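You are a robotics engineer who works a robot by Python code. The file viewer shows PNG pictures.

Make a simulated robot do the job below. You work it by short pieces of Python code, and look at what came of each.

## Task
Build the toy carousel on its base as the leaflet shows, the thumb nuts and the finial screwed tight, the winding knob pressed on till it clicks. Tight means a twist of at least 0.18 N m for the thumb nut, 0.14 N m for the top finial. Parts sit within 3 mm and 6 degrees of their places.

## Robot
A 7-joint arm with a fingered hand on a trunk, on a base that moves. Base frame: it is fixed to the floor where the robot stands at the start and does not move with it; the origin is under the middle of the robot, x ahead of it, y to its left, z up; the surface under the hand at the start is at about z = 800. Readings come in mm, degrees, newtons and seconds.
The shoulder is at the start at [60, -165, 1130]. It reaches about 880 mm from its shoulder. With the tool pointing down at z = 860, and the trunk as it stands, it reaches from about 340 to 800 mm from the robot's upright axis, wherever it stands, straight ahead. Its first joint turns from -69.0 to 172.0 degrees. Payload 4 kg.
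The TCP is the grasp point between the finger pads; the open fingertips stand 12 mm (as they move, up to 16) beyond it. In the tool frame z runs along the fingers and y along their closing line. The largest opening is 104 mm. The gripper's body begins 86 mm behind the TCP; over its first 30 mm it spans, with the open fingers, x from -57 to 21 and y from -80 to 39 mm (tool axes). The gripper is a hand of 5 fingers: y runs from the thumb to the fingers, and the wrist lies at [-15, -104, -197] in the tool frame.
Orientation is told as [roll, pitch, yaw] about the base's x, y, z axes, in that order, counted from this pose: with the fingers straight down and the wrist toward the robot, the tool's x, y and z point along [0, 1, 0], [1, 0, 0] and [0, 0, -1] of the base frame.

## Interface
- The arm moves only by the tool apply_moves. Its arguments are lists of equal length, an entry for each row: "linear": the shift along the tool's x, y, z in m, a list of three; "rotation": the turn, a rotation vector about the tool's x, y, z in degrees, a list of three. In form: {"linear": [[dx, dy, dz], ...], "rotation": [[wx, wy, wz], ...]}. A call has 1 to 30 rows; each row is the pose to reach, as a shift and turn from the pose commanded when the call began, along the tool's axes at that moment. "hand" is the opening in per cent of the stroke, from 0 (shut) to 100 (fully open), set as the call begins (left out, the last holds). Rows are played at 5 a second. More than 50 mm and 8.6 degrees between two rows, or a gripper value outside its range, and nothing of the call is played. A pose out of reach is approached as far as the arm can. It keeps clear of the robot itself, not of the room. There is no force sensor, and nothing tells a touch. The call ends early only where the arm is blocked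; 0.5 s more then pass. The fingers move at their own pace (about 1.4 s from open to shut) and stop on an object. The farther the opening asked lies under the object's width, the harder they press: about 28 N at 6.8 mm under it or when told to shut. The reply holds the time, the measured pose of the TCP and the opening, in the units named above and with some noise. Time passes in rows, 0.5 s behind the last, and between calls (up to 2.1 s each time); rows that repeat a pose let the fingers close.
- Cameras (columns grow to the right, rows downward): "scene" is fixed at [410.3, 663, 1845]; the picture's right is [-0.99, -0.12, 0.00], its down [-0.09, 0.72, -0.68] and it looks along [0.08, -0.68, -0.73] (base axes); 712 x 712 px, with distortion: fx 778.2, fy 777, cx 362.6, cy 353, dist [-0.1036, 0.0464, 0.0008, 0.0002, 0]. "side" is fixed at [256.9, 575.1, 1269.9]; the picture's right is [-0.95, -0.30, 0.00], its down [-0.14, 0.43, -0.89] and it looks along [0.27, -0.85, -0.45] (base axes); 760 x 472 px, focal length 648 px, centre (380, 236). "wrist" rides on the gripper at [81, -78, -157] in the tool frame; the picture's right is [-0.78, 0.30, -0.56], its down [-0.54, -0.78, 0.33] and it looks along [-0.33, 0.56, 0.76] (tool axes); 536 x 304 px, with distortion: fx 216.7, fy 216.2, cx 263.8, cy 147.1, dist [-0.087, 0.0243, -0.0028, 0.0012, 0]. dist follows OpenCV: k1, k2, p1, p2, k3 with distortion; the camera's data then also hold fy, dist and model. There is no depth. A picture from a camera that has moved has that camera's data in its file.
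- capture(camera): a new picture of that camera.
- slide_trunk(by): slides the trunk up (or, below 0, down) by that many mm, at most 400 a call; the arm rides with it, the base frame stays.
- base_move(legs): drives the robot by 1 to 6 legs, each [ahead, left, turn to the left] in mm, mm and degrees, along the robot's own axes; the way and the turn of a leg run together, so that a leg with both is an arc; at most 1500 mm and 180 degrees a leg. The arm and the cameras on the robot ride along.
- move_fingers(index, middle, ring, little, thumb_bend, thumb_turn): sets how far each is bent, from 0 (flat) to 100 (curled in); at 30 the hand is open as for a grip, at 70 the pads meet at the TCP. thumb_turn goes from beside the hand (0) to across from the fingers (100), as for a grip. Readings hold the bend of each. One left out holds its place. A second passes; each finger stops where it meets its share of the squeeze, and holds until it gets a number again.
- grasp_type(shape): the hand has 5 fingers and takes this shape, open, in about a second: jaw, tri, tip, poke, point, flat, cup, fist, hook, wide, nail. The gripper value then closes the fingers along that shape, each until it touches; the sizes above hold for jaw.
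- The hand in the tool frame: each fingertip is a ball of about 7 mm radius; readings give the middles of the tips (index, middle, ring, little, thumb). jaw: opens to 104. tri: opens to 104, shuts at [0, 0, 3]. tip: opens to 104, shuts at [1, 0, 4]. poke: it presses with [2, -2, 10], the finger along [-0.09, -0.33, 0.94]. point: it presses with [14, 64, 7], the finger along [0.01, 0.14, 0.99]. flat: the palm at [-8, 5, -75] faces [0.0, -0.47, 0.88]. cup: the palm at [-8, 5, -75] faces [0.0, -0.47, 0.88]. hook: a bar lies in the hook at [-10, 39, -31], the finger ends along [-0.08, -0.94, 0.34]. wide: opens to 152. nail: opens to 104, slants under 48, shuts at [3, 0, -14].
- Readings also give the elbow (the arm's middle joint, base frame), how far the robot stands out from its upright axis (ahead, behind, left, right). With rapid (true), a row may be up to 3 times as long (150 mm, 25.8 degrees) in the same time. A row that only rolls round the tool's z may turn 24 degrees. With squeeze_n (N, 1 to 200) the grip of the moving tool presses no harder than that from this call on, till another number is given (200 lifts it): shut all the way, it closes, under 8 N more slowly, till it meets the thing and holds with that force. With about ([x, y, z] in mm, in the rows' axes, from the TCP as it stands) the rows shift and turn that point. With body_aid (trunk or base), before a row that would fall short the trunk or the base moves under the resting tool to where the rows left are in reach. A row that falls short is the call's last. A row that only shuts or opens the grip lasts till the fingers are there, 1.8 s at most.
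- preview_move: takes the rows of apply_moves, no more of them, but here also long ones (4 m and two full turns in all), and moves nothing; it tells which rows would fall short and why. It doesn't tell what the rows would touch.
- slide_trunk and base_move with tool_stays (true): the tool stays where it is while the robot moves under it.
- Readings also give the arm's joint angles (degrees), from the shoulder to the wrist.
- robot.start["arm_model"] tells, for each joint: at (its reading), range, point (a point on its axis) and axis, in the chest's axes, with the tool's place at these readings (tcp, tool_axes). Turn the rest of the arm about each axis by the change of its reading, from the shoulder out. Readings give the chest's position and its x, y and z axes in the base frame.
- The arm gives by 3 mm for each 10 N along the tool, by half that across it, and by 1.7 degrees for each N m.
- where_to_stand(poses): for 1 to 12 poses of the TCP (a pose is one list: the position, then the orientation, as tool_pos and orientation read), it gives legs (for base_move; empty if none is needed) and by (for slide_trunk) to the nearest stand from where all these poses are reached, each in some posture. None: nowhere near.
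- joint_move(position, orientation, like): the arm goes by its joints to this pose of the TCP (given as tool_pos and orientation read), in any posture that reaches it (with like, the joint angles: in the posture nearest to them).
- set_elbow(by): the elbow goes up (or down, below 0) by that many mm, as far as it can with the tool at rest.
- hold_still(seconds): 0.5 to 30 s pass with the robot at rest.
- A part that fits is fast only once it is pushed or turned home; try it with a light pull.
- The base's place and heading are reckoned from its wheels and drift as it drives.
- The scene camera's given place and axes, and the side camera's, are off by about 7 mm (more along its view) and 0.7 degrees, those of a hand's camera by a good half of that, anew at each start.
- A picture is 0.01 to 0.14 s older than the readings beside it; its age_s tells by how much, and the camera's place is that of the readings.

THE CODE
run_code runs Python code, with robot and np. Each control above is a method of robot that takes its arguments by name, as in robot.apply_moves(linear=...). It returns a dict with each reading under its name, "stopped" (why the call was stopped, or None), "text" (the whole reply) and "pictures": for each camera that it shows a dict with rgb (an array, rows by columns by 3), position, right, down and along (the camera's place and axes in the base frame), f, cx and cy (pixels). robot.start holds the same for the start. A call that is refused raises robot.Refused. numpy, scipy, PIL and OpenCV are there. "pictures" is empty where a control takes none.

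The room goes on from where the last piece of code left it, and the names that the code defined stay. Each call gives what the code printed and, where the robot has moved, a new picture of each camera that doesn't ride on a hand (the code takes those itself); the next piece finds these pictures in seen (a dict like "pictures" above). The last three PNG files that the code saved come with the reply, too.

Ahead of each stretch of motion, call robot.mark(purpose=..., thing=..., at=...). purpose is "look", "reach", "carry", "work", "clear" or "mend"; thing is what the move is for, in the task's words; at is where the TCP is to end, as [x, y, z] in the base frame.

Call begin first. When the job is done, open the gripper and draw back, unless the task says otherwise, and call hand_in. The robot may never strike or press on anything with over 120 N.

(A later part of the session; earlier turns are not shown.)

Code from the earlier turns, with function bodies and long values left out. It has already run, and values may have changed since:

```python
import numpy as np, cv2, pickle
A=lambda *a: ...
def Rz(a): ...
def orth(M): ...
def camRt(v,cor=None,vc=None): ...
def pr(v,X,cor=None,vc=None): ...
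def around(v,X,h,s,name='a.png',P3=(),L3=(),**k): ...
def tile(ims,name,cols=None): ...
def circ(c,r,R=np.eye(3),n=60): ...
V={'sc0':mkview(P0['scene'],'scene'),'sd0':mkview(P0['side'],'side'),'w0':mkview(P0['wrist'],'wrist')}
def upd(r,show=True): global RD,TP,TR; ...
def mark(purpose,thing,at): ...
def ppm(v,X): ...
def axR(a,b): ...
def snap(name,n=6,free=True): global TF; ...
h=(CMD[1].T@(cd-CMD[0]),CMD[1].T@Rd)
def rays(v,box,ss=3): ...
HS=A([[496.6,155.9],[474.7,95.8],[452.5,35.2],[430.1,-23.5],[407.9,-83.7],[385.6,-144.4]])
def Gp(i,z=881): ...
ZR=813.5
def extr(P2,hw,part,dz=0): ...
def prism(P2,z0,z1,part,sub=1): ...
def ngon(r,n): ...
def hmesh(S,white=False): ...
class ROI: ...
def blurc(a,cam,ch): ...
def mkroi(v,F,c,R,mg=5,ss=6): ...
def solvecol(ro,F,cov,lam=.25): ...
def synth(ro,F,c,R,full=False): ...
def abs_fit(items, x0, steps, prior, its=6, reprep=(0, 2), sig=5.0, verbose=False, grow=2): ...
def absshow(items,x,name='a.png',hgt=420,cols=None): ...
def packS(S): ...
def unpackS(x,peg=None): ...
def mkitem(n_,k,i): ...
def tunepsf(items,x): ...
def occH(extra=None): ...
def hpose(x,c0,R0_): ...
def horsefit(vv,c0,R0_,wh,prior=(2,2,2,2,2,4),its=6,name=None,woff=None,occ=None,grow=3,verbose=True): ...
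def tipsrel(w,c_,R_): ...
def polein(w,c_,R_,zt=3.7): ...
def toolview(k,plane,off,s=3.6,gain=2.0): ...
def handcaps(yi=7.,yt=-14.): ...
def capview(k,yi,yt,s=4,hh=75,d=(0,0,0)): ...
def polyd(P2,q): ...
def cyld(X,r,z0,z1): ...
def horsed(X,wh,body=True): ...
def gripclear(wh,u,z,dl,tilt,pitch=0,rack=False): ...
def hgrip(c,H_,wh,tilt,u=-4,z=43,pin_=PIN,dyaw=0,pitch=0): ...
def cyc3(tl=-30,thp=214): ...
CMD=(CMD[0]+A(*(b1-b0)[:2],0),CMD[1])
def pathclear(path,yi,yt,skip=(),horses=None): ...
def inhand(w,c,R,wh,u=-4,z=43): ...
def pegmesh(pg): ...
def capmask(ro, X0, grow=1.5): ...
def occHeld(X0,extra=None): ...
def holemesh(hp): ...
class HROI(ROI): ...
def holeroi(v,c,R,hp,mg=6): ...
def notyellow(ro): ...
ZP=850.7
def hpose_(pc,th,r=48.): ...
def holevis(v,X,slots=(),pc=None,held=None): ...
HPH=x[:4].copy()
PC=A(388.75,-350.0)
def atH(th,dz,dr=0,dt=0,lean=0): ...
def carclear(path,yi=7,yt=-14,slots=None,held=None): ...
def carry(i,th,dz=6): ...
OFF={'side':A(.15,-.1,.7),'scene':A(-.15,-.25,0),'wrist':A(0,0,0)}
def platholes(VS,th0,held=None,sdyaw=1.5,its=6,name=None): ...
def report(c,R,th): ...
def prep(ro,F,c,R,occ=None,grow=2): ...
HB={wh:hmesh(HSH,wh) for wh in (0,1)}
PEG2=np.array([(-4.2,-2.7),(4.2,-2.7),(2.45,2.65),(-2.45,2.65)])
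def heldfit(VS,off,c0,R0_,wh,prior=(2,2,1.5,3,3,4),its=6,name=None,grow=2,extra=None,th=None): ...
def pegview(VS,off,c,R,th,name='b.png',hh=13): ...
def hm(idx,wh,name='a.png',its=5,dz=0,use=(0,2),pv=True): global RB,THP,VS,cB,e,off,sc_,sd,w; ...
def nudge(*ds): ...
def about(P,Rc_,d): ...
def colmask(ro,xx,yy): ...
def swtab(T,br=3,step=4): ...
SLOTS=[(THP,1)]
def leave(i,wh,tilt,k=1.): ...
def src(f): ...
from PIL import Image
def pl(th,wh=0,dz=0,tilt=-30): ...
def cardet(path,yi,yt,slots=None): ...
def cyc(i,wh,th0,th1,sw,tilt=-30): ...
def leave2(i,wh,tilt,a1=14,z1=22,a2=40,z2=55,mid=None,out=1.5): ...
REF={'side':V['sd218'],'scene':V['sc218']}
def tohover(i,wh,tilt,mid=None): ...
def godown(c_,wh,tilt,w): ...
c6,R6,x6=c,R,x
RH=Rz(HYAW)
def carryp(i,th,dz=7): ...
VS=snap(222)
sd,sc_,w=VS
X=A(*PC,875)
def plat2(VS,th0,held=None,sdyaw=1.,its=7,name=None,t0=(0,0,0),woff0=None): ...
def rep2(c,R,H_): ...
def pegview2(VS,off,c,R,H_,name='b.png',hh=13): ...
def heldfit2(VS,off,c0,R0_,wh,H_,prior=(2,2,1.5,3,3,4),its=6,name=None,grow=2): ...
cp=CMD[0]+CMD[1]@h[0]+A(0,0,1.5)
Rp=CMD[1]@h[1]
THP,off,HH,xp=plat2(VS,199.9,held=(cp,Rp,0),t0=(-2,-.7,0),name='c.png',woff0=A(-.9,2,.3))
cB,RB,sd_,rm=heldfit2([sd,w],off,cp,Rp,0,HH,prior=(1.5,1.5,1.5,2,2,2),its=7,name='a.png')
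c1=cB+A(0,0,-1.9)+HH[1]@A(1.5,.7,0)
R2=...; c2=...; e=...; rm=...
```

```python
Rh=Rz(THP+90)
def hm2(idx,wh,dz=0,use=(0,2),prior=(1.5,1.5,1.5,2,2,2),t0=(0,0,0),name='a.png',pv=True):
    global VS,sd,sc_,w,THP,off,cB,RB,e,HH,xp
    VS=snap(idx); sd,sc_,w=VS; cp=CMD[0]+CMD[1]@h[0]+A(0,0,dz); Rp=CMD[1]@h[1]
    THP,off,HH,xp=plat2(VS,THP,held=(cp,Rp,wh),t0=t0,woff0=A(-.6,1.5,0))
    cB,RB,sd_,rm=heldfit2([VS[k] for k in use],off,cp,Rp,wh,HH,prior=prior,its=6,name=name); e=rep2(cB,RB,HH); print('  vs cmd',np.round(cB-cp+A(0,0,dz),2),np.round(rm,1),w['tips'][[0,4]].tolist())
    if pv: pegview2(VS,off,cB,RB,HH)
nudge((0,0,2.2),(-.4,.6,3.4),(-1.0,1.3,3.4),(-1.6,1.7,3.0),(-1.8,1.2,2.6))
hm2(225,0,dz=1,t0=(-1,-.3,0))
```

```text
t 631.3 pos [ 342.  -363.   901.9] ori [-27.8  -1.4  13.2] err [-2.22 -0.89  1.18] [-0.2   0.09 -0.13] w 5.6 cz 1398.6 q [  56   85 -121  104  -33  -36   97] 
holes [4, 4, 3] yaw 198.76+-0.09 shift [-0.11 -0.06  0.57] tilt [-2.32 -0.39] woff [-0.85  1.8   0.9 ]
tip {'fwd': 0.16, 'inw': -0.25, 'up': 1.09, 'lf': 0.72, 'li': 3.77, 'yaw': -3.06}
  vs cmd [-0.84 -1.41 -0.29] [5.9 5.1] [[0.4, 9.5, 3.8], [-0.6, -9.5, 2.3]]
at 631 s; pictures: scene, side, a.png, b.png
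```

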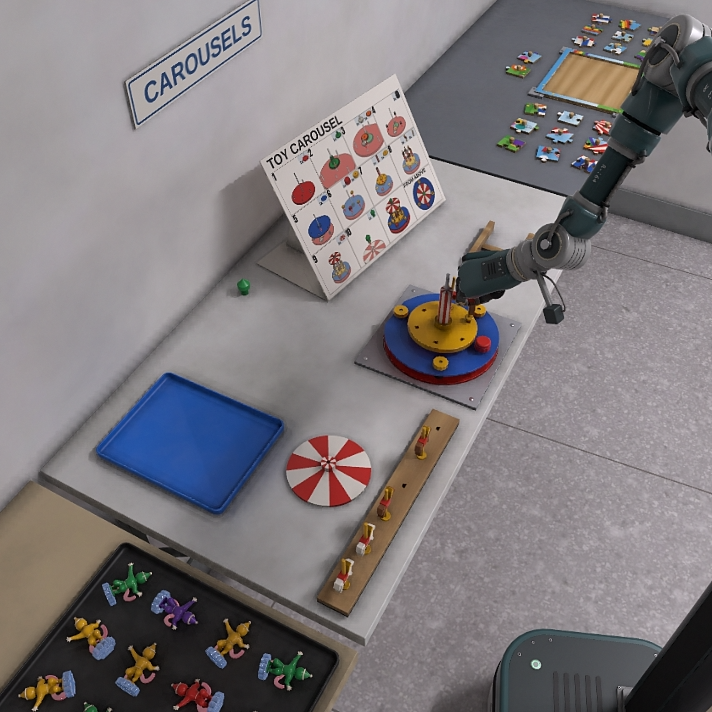

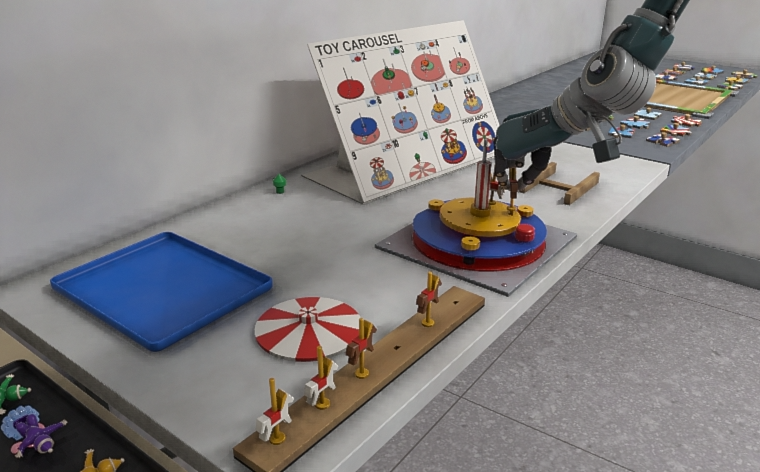

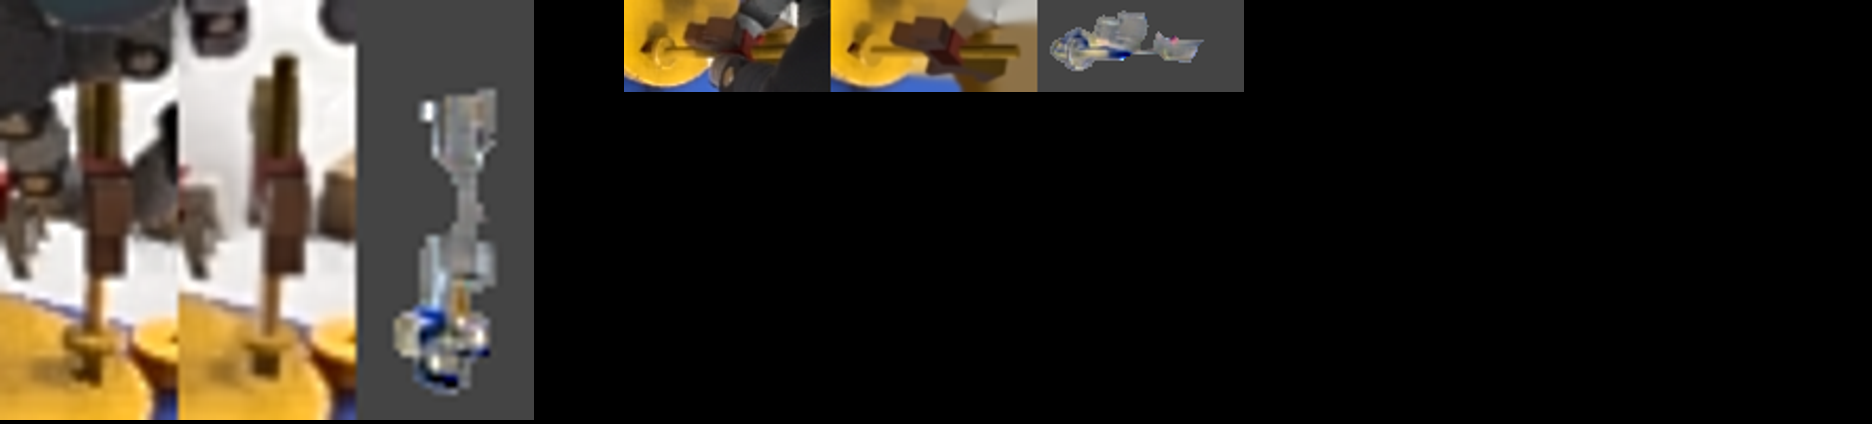

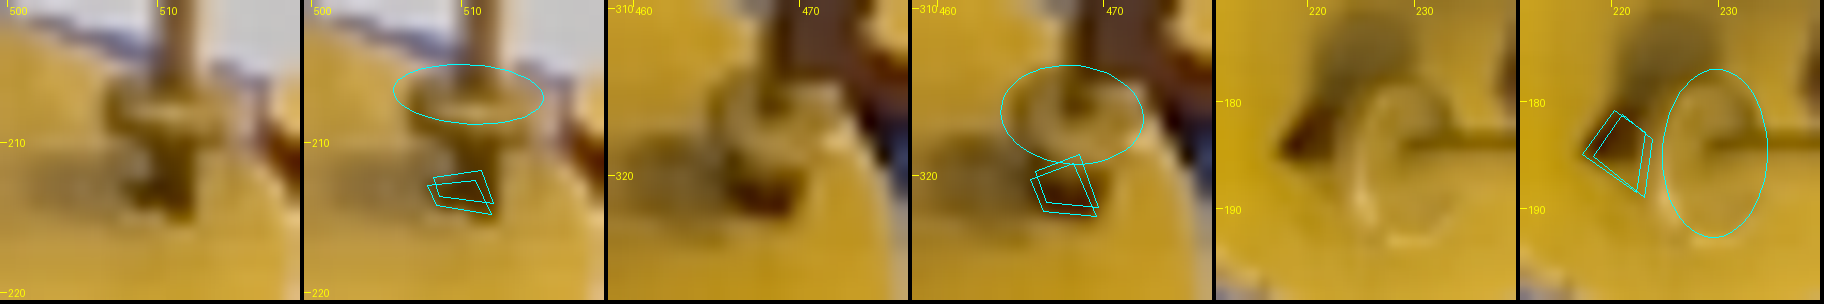

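```python
nudge((.3,.8,.3),(.5,1.6,.3),(.5,1.6,0))
hm2(226,0,dz=0,t0=(-1,-.3,0))
```

```text
t 632.2 pos [ 342.5 -363.   902.1] ori [-27.7  -1.4  13.1] err [-3.4  -0.93  1.38] [-0.1   0.12 -0.23] w 5.7 cz 1400.0 q [  56   86 -121  104  -32  -36   96] 
holes [4, 4, 3] yaw 198.72+-0.08 shift [-0.14 -0.11  0.52] tilt [-2.37 -0.21] woff [0.23 1.91 0.65]
tip {'fwd': -1.28, 'inw': 1.48, 'up': 1.16, 'lf': 2.55, 'li': 2.52, 'yaw': -1.39}
  vs cmd [-1.48  0.16 -0.2 ] [8.4 6.1] [[0.4, 9.5, 3.8], [-0.6, -9.5, 2.3]]
at 632 s; pictures: scene, side, a.png, b.png
```

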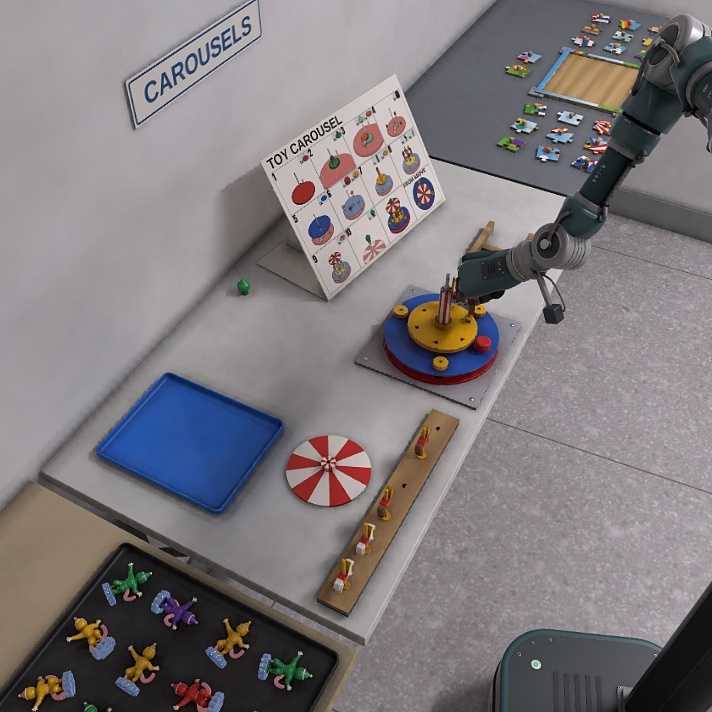

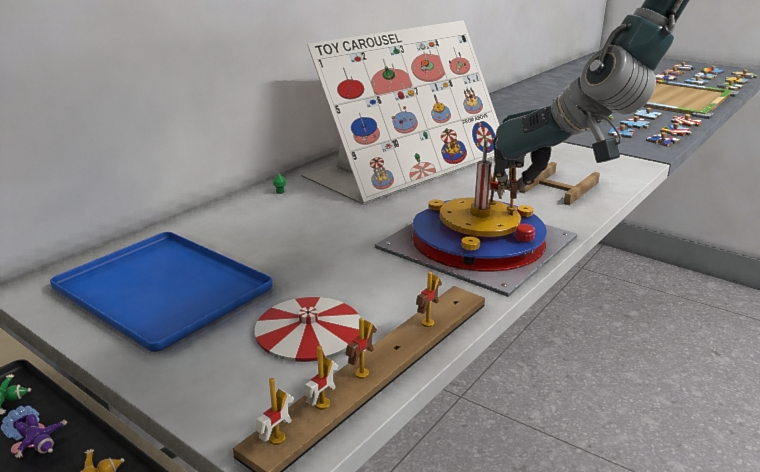

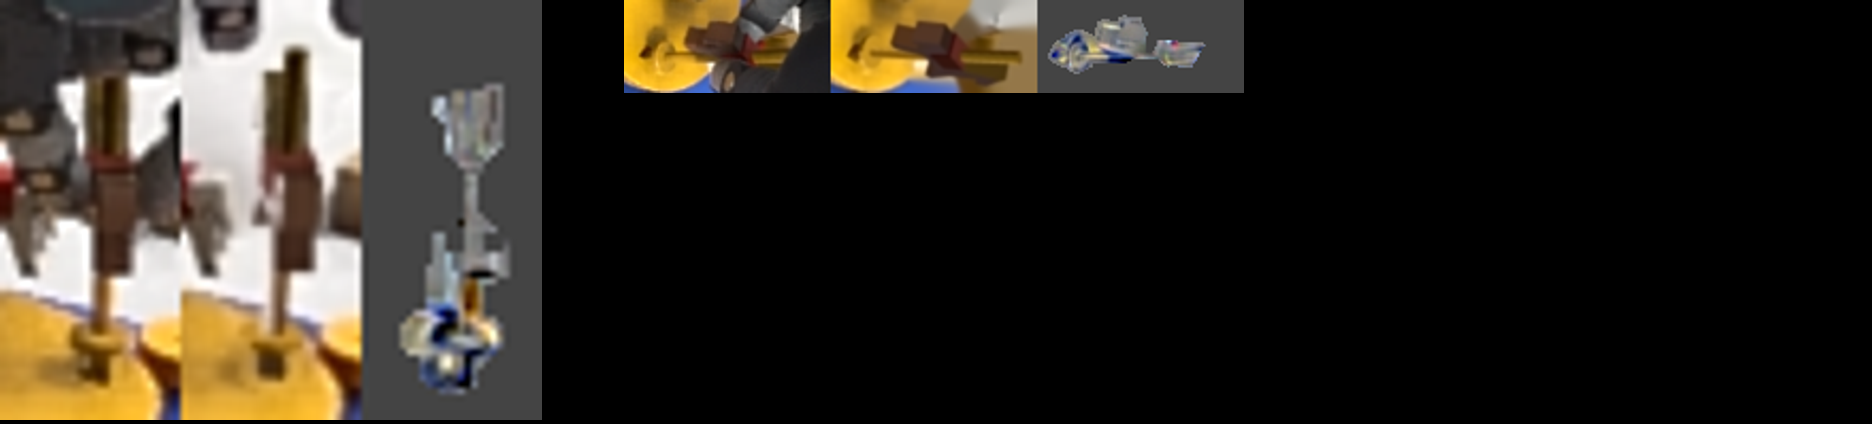

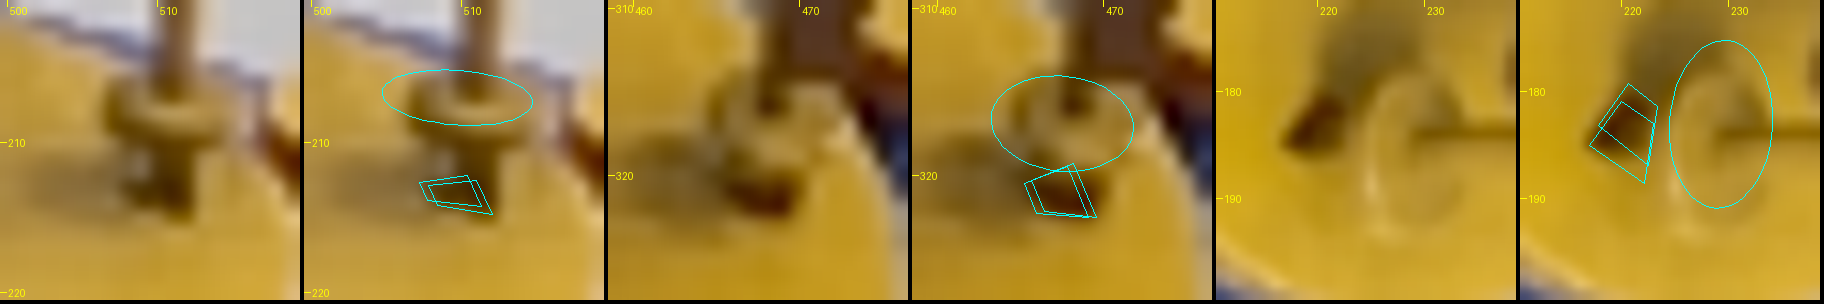

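```python
cardet([(TP,TR)],9.5,-9.5)
X=A(365,-370,900)
tile([around(V[k],X,40,7.5,ret=True,gain=1.6) for k in ('sd223','sd225','sd226')],'a.png')
tile([around(V[k],X,30,10,ret=True,gain=1.6) for k in ('sc223','sc225','sc226')],'b.png')
tile([around(V[k],X,50,6,ret=True,gain=1.6) for k in ('w223','w225','w226')],'c.png')
print([ (np.round(V[k]['raw'][1][0],1),np.round(V[k]['t'],1)) for k in ('w223','w224','w225','w226')])
print(RD['joint angles'],RD['chest position'])
```

```text
[ 342. -363.  902.] {'col': (7.1, 'I', 38), 'axle': (13.8, 'R', 99), 'h259': (25.6, 'I', 0)}
[(array([ 232.3, -240. , 1004.1]), array([ 233.1, -239.7, 1002.5])), (array([ 230.6, -240.6, 1000.5]), array([ 231. , -241. ,  998.4])), (array([ 230.7, -238.1, 1002.1]), array([ 231.2, -238.9, 1000.5])), (array([ 232.3, -238.3, 1001.7]), array([ 232.7, -239. , 1000.6]))]
[56.1, 85.5, -120.9, 103.5, -32.5, -36.4, 96.4] [-0.9, 113.2, 1400.0]
at 632 s; pictures: a.png, b.png, c.png
```

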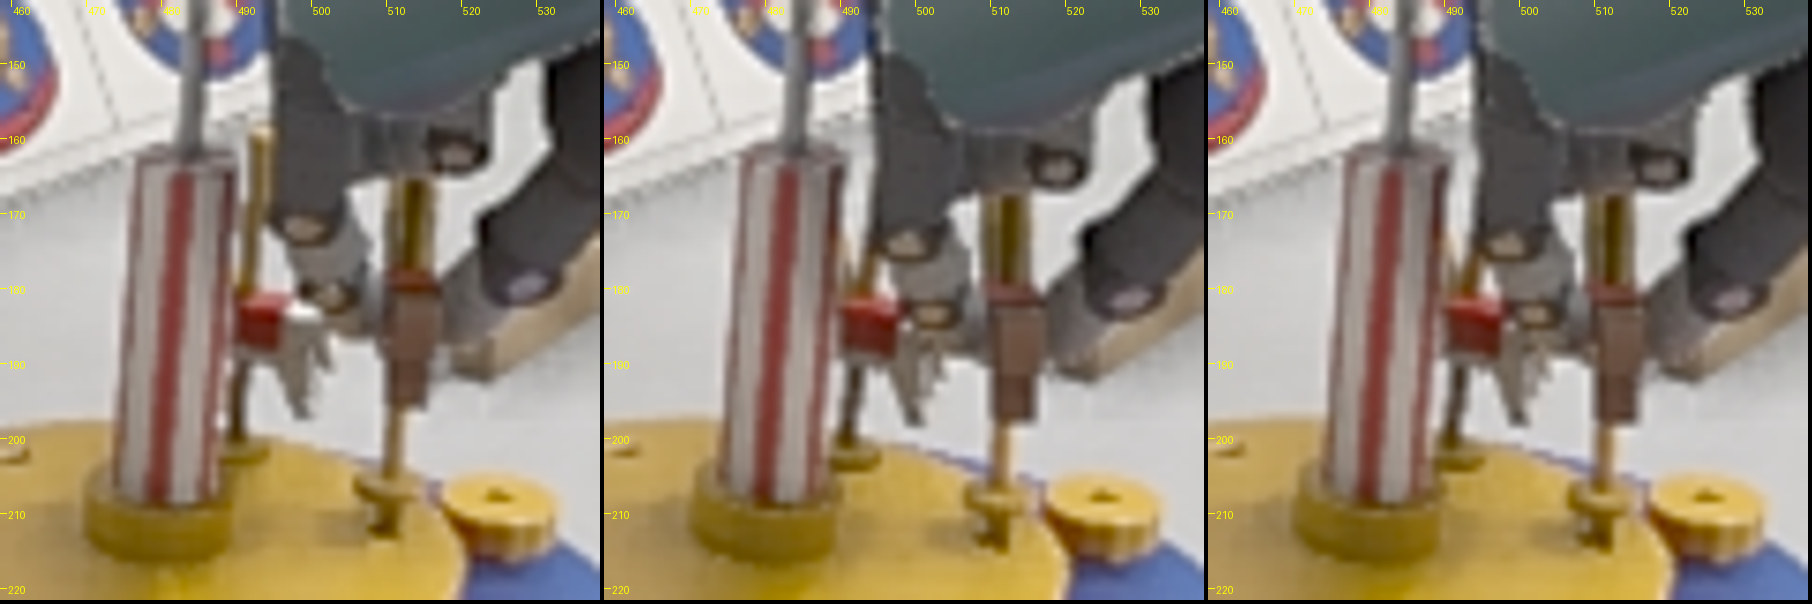

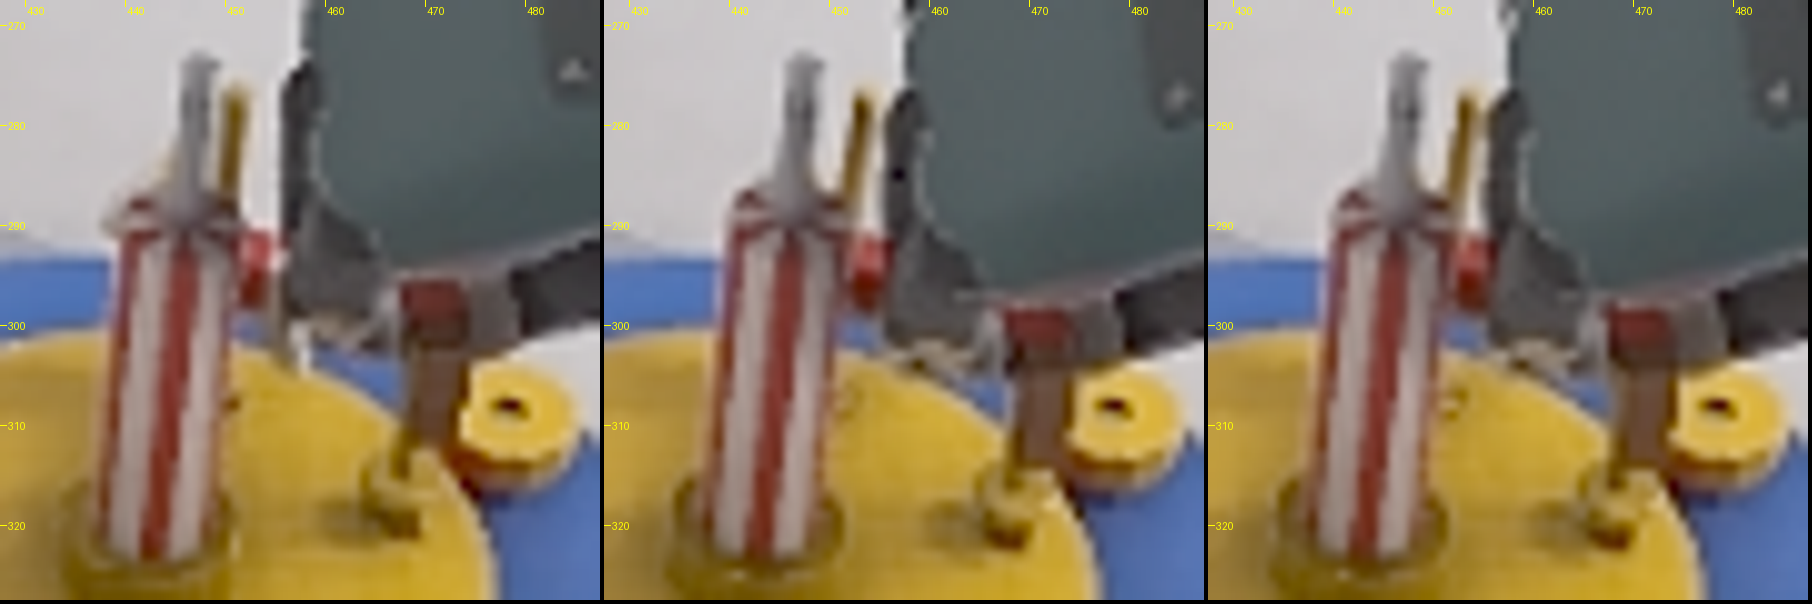

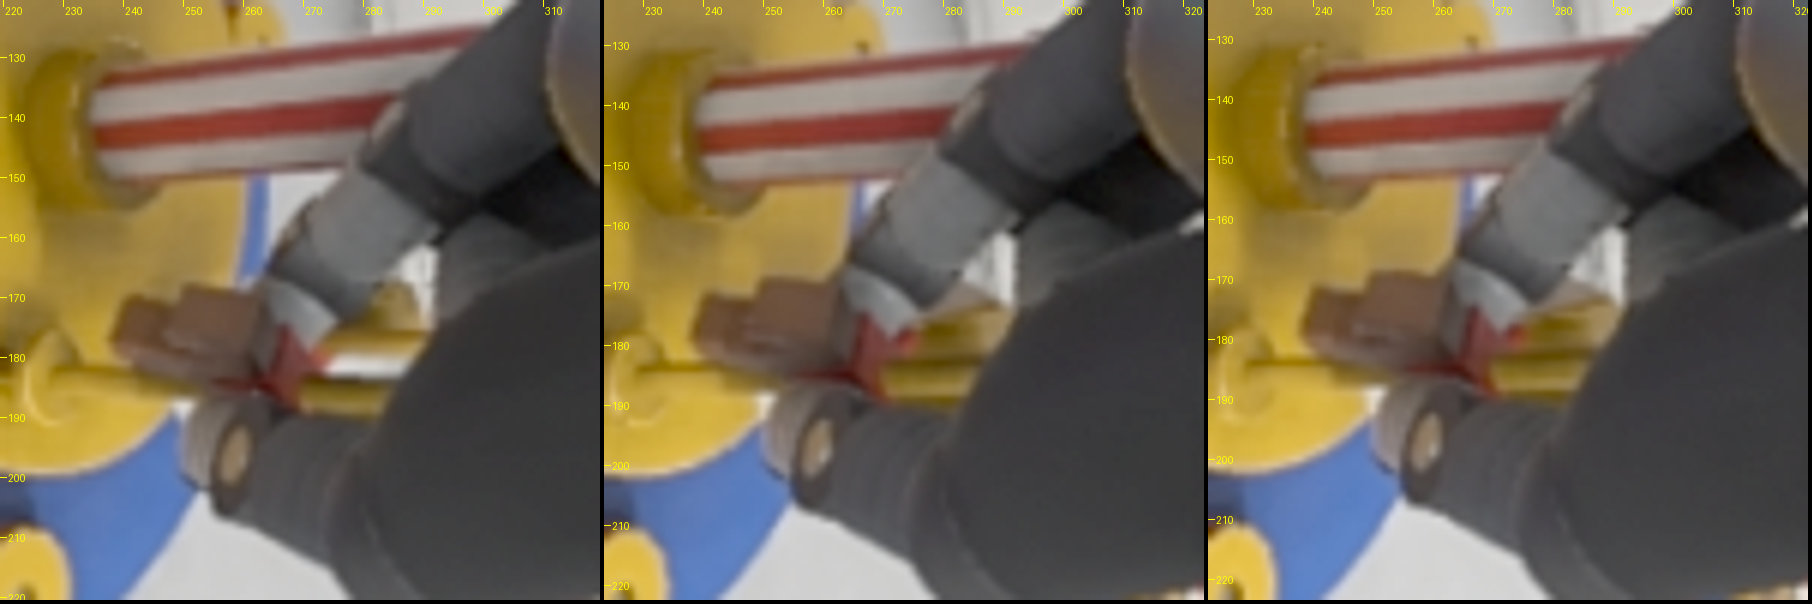

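```python
hW=(A(14.11,-4.66,29.49),orth(np.array([[-0.86,0.04,-0.51],[0.03,1.,0.02],[0.52,0.,-0.86]])))
S0,REF0=SLOTS,REF; SLOTS=[]; REF={}
for idx in range(205,215):
    vs=[V[k+str(idx)] for k in ('sd','sc','w')]; T=vs[2]['T']; cp=T[0]+T[1]@hW[0]; Rp=T[1]@hW[1]; th=np.degrees(np.arctan2(cp[1]-PC[1],cp[0]-PC[0]))%360
    print(idx,np.round(vs[2]['cmd'][0],1),np.round(th,1),np.round(cp,1))
SLOTS,REF=S0,REF0
```

```text
205 [ 353.2 -372.3  894.3] 213.6 [ 349.9 -375.9  862.6]
206 [ 353.3 -372.5  893. ] 214.7 [ 350.6 -376.5  861. ]
207 [ 352.8 -371.8  892.3] 214.1 [ 349.9 -376.3  860.6]
208 [ 352.2 -371.1  892.2] 212.6 [ 349.  -375.4  860.7]
209 [ 353.4 -371.3  891.5] 214.3 [ 350.7 -375.9  860.1]
210 [ 354.  -371.1  891.2] 214.7 [ 351.3 -375.9  859.5]
211 [ 352.6 -372.   889.8] 214.5 [ 349.5 -376.9  858.2]
212 [ 350.9 -372.2  883.3] 214.1 [ 349.1 -376.9  851.3]
213 [ 358.2 -381.3  883.7] 228.7 [ 357.1 -386.   851.7]
214 [ 365.5 -387.1  883.7] 240.3 [ 365.3 -391.1  851.6]
at 632 s; pictures: none, as the robot has not moved
```

```python
S0,REF0=SLOTS,REF; SLOTS=[]; REF={'side':V['sd200']}; REF={}
ims=[]
try:
  for idx in (208,209,210,211,212):
    vs=[V[k+str(idx)] for k in ('sd','sc','w')]; T=vs[2]['T']; cp=T[0]+T[1]@hW[0]; Rp=T[1]@hW[1]
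    print(idx); th,of_,H_,x_=plat2(vs,213.5,held=(cp,Rp,1),sdyaw=2,woff0=A(-.6,1.5,0))
    c,R,sd_,rm=heldfit2([vs[0],vs[2]],of_,cp,Rp,1,H_,prior=(2.5,2.5,2,4,4,4),its=9,grow=3); rep2(c,R,H_); print(np.round(rm,1))
    pegview2(vs,of_,c,R,H_,'t.png'); ims.append(Image.open('t.png').copy())
finally: SLOTS,REF=S0,REF0
tile(ims,'a.png',cols=1)
```

```text
208
holes [4, 4, 3] yaw 214.81+-0.09 shift [-0.04  0.05  0.  ] tilt [-0.2   0.04] woff [0.29 1.39 0.57]
tip {'fwd': -0.45, 'inw': -0.97, 'up': 0.38, 'lf': 0.31, 'li': 2.62, 'yaw': 0.31}
[5.9 5.7]
209
holes [4, 4, 3] yaw 214.87+-0.08 shift [-0.11  0.1   0.06] tilt [-0.2  -0.05] woff [0.71 1.58 0.54]
tip {'fwd': 0.07, 'inw': 0.01, 'up': 0.08, 'lf': 0.47, 'li': 2.61, 'yaw': -1.03}
[7.1 5.4]
210
holes [4, 4, 3] yaw 214.91+-0.08 shift [-0.11  0.1   0.1 ] tilt [-0.21  0.09] woff [-0.04  1.04  0.42]
tip {'fwd': 0.78, 'inw': 0.67, 'up': -0.62, 'lf': 0.51, 'li': 3.4, 'yaw': 0.22}
[6.4 5.8]
211
holes [4, 4, 3] yaw 214.79+-0.09 shift [-0.14 -0.05  0.04] tilt [-0.14  0.11] woff [-0.23  1.11  0.86]
tip {'fwd': 1.2, 'inw': 0.29, 'up': -2.42, 'lf': -0.14, 'li': 1.2, 'yaw': -0.57}
[7.  5.3]
212
holes [4, 4, 3] yaw 215.09+-0.09 shift [-0.35 -0.16  0.09] tilt [-0.82 -0.47] woff [-0.94  1.95  1.07]
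tip {'fwd': -0.26, 'inw': -0.41, 'up': -8.29, 'lf': 1.21, 'li': 0.98, 'yaw': 1.32}
[6.3 5.2]
at 632 s; pictures: t.png, a.png
```

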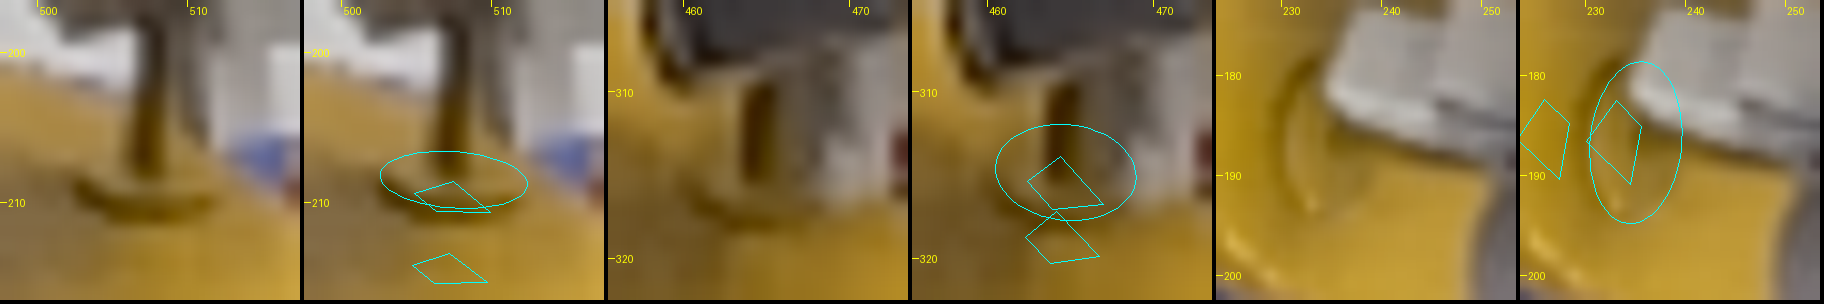

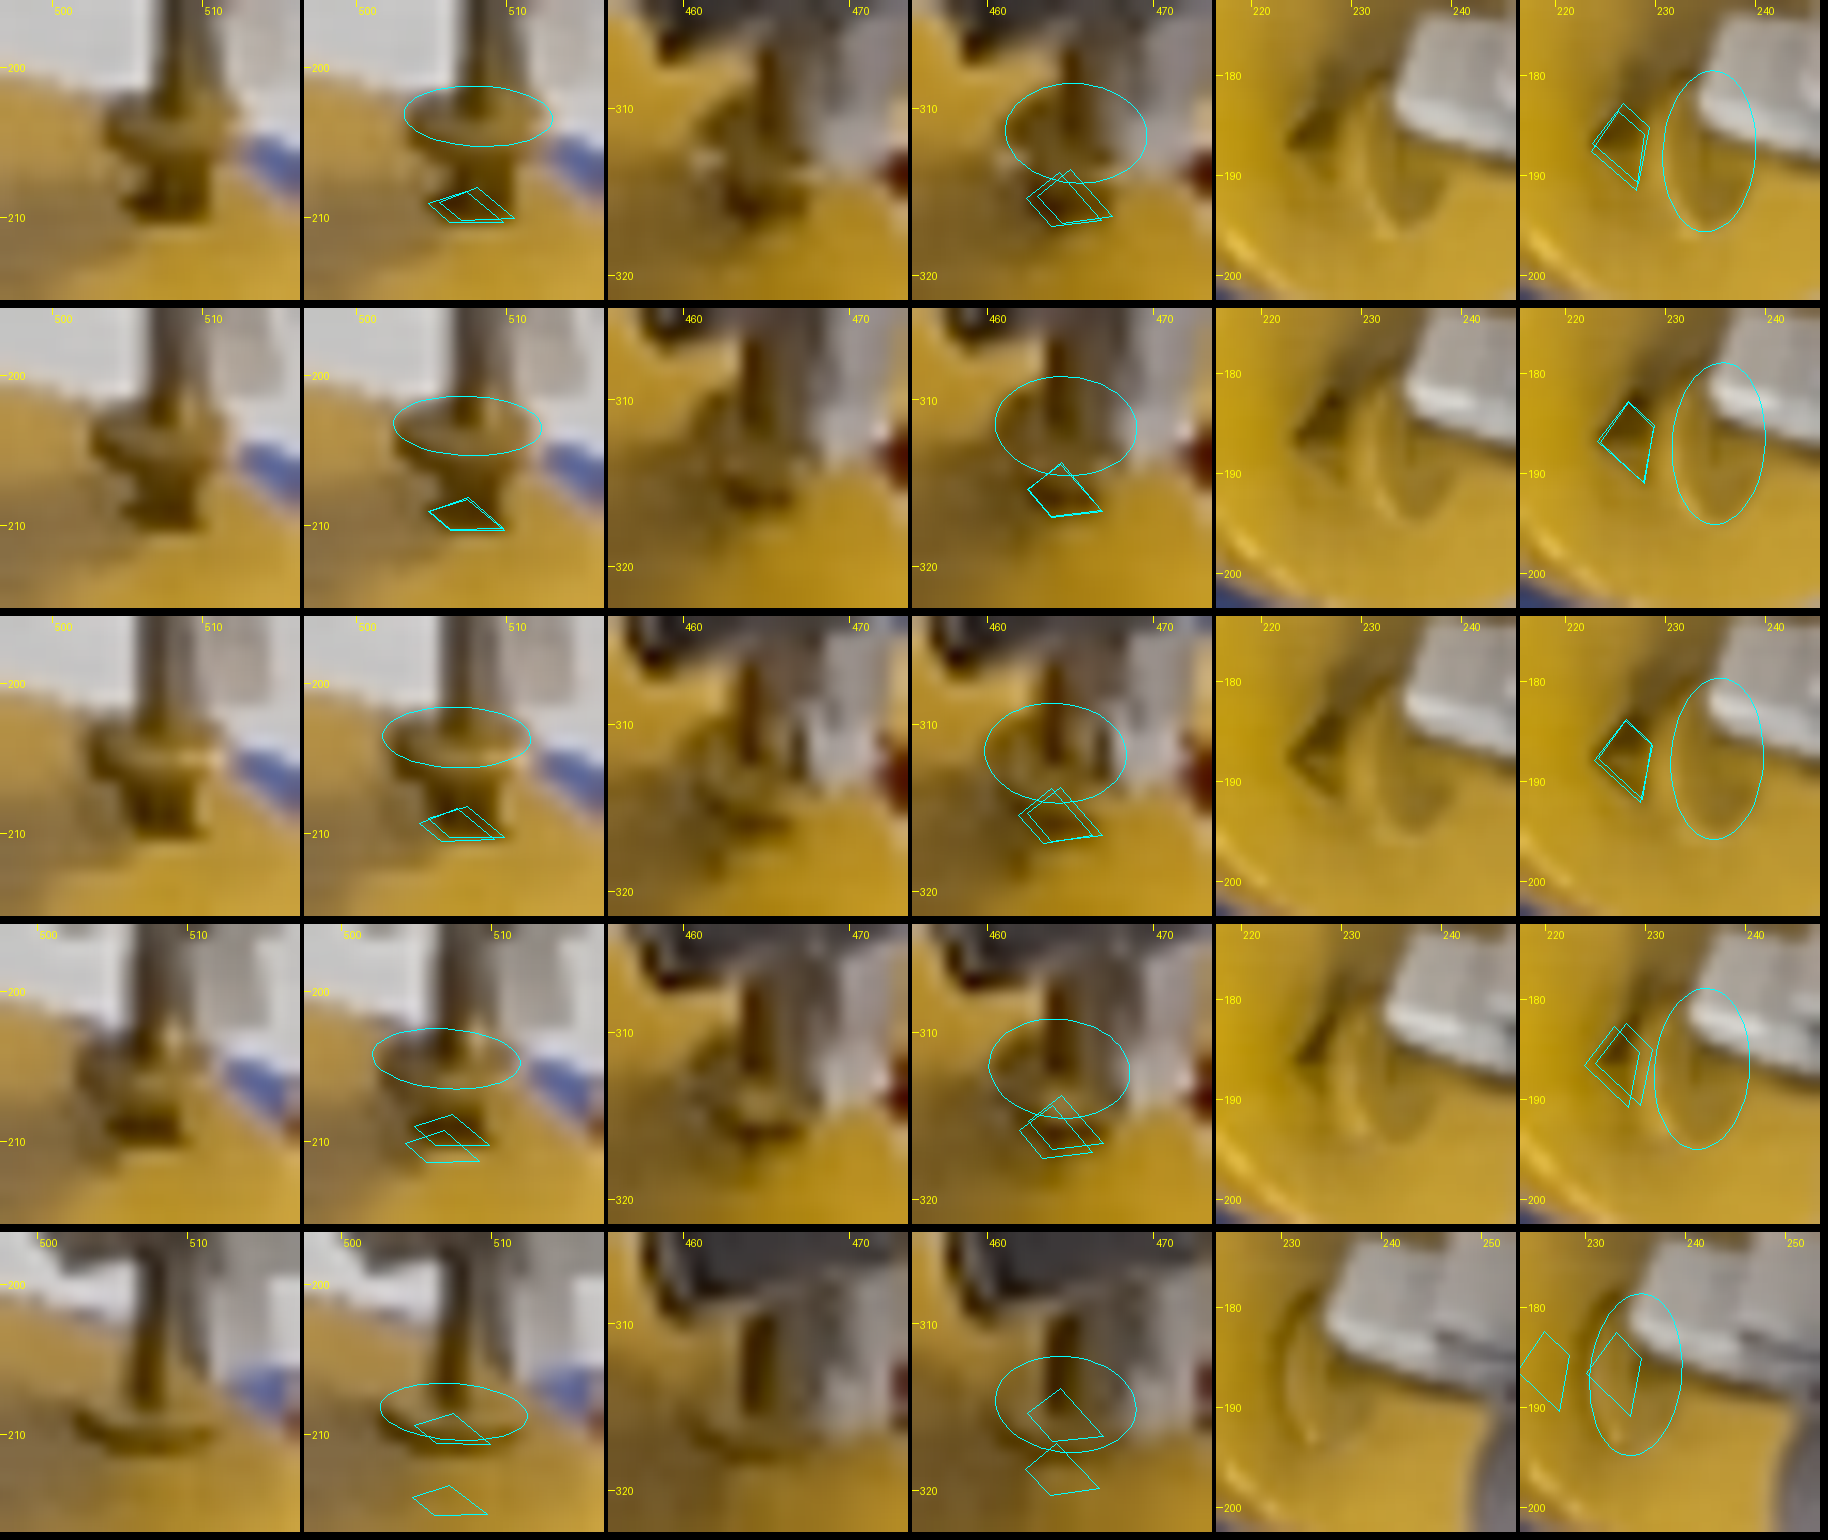

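```python
print(PEG2,HPH); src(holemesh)
def topv(v,c,R,hh=8,n=200,gain=1.3):
    g=np.linspace(-hh,hh,n); F_,I_=np.meshgrid(g,-g); P_=c+F_.reshape(-1,1)*R[:,0]+I_.reshape(-1,1)*R[:,1]; U=pr(v,P_).astype(np.float32)
    im=cv2.remap(v['rgb'].astype(np.float32),U[:,0].reshape(n,n),U[:,1].reshape(n,n),cv2.INTER_CUBIC); return Image.fromarray(np.clip(im*gain,0,255).astype(np.uint8))
ims=[]
for k in ('w217','w218','w222','sc218'):
    v=V[k]; o_=A(-.5,1.3,.9) if k[0]=='w' else OFF['scene']
    for th in (200,140,80,20,320): c,R=hpose_(A(*PC,ZP)+o_,th); ims.append(topv(v,c,R))
for k,i in (('w221',5),('w203',3),('sc222',5),('sc222',3),('sd222',5)):
    ims.append(topv(V[k],A(*HS[i],ZR)+(A(-3.6,1,0) if i==5 else A(-2,.6,0)*(k!='w203')),RH))
tile(ims,'a.png',cols=5)
tile([around(V['w221'],c6+A(0,0,-4),14,14,ret=True,gain=1.2),around(V['sd221'],c6+A(0,0,-4),14,14,ret=True,gain=1.2),around(V['sc221'],c6+A(0,0,-4),14,14,ret=True,gain=1.2)]+[around(V[k],A(*HS[3],ZR+22),14,14,ret=True,gain=1.2) for k in ('w203','sd203','sc203')],'b.png',cols=3)
```

```text
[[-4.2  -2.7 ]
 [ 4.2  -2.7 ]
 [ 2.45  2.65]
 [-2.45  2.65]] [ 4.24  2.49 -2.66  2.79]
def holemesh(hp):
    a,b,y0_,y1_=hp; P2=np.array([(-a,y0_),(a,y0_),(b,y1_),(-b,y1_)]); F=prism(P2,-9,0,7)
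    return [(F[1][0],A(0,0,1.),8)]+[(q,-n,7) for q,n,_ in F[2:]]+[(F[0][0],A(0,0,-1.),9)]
at 632 s; pictures: a.png, b.png
```

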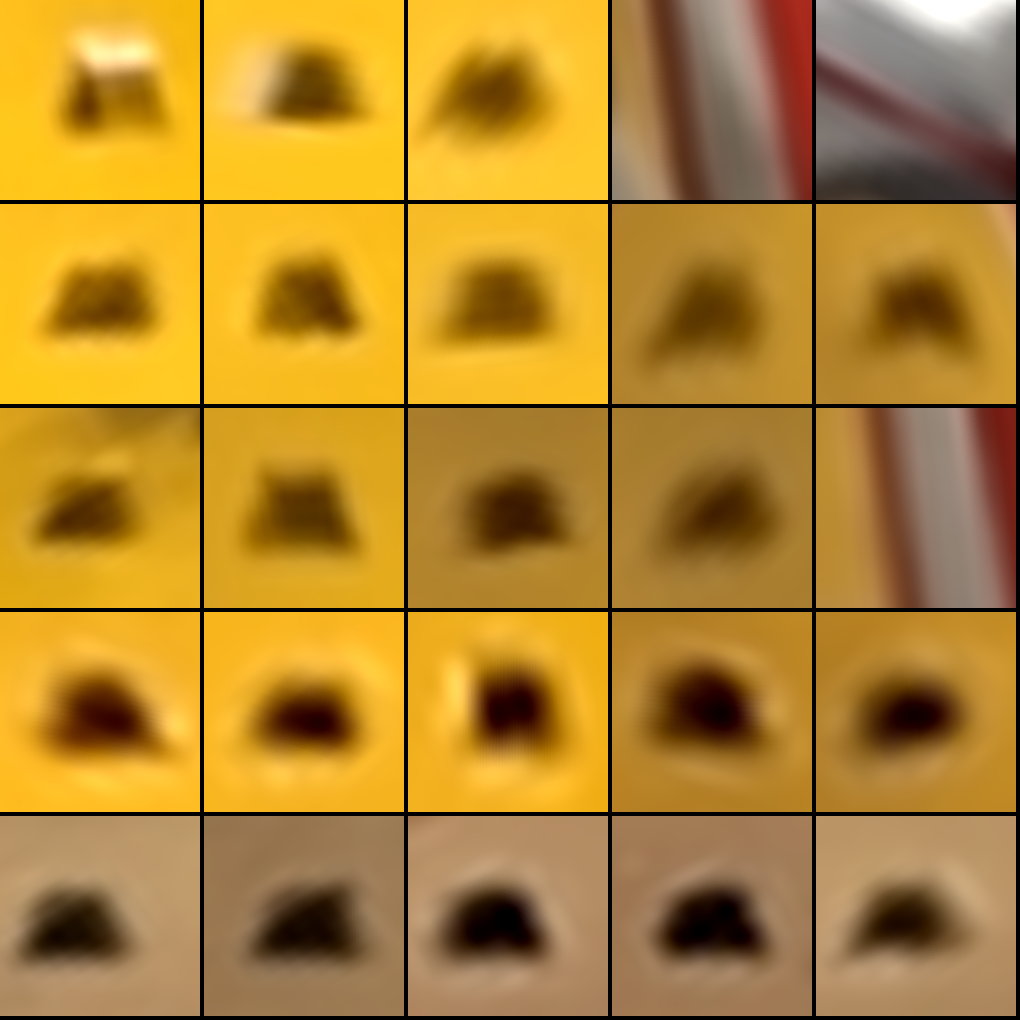

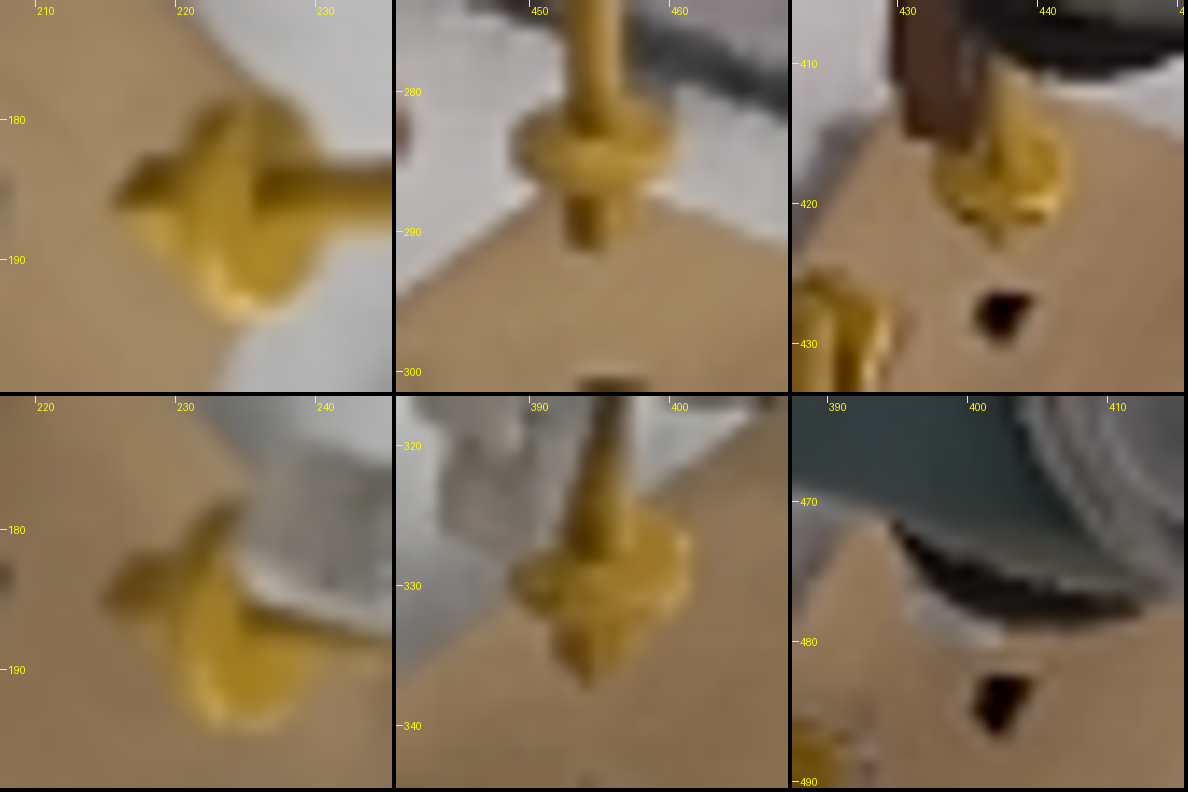

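```python
mark('mend','brown horse',CMD[0]+A(0,0,4))
nudge((0,-.4,2.5),(0,-.8,4.2))
def hm2(idx,wh,dz=0,use=(0,2),prior=(2.5,2.5,2,3,3,3),t0=(0,0,0),name='a.png',pv=True,its=10):
    global VS,sd,sc_,w,THP,off,cB,RB,e,HH,xp
    VS=snap(idx) if 'w%s'%idx not in V else [V[k+str(idx)] for k in ('sd','sc','w')]; sd,sc_,w=VS; T=w['T']; cp=T[0]+T[1]@h[0]+A(0,0,dz); Rp=T[1]@h[1]
    THP,off,HH,xp=plat2(VS,THP,held=(cp,Rp,wh),t0=t0,woff0=A(-.6,1.5,.5))
    c,R,sd_,rm=heldfit2([VS[k] for k in use],off,cp,Rp,wh,HH,prior=prior,its=6,grow=3)
    cB,RB,sd_,rm=heldfit2([VS[k] for k in use],off,c,R,wh,HH,prior=prior,its=6,name=name); e=rep2(cB,RB,HH); print('  vs cmd',np.round(cB-CMD[0]-CMD[1]@h[0],2),np.round(rm,1),w['tips'][[0,4]].tolist())
    if pv: pegview2(VS,off,cB,RB,HH)
hm2(227,0)
```

```text
t 632.9 pos [ 342.  -362.5  906.7] ori [-27.7  -1.4  13.1] err [-3.14 -0.17  1.78] [-0.1   0.12 -0.23] w 5.7 cz 1400.0 q [  56   86 -121  104  -32  -36   96] 
holes [4, 4, 3] yaw 198.94+-0.09 shift [ 0.22 -0.08  0.03] tilt [-0.36 -0.14] woff [0.31 2.2  0.54]
tip {'fwd': -0.21, 'inw': -1.38, 'up': 3.76, 'lf': 1.63, 'li': 2.86, 'yaw': -1.69}
  vs cmd [-2.38 -1.52 -0.75] [6.4 5.2] [[0.4, 9.5, 3.8], [-0.6, -9.5, 2.3]]
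at 633 s; pictures: scene, side, a.png, b.png
```

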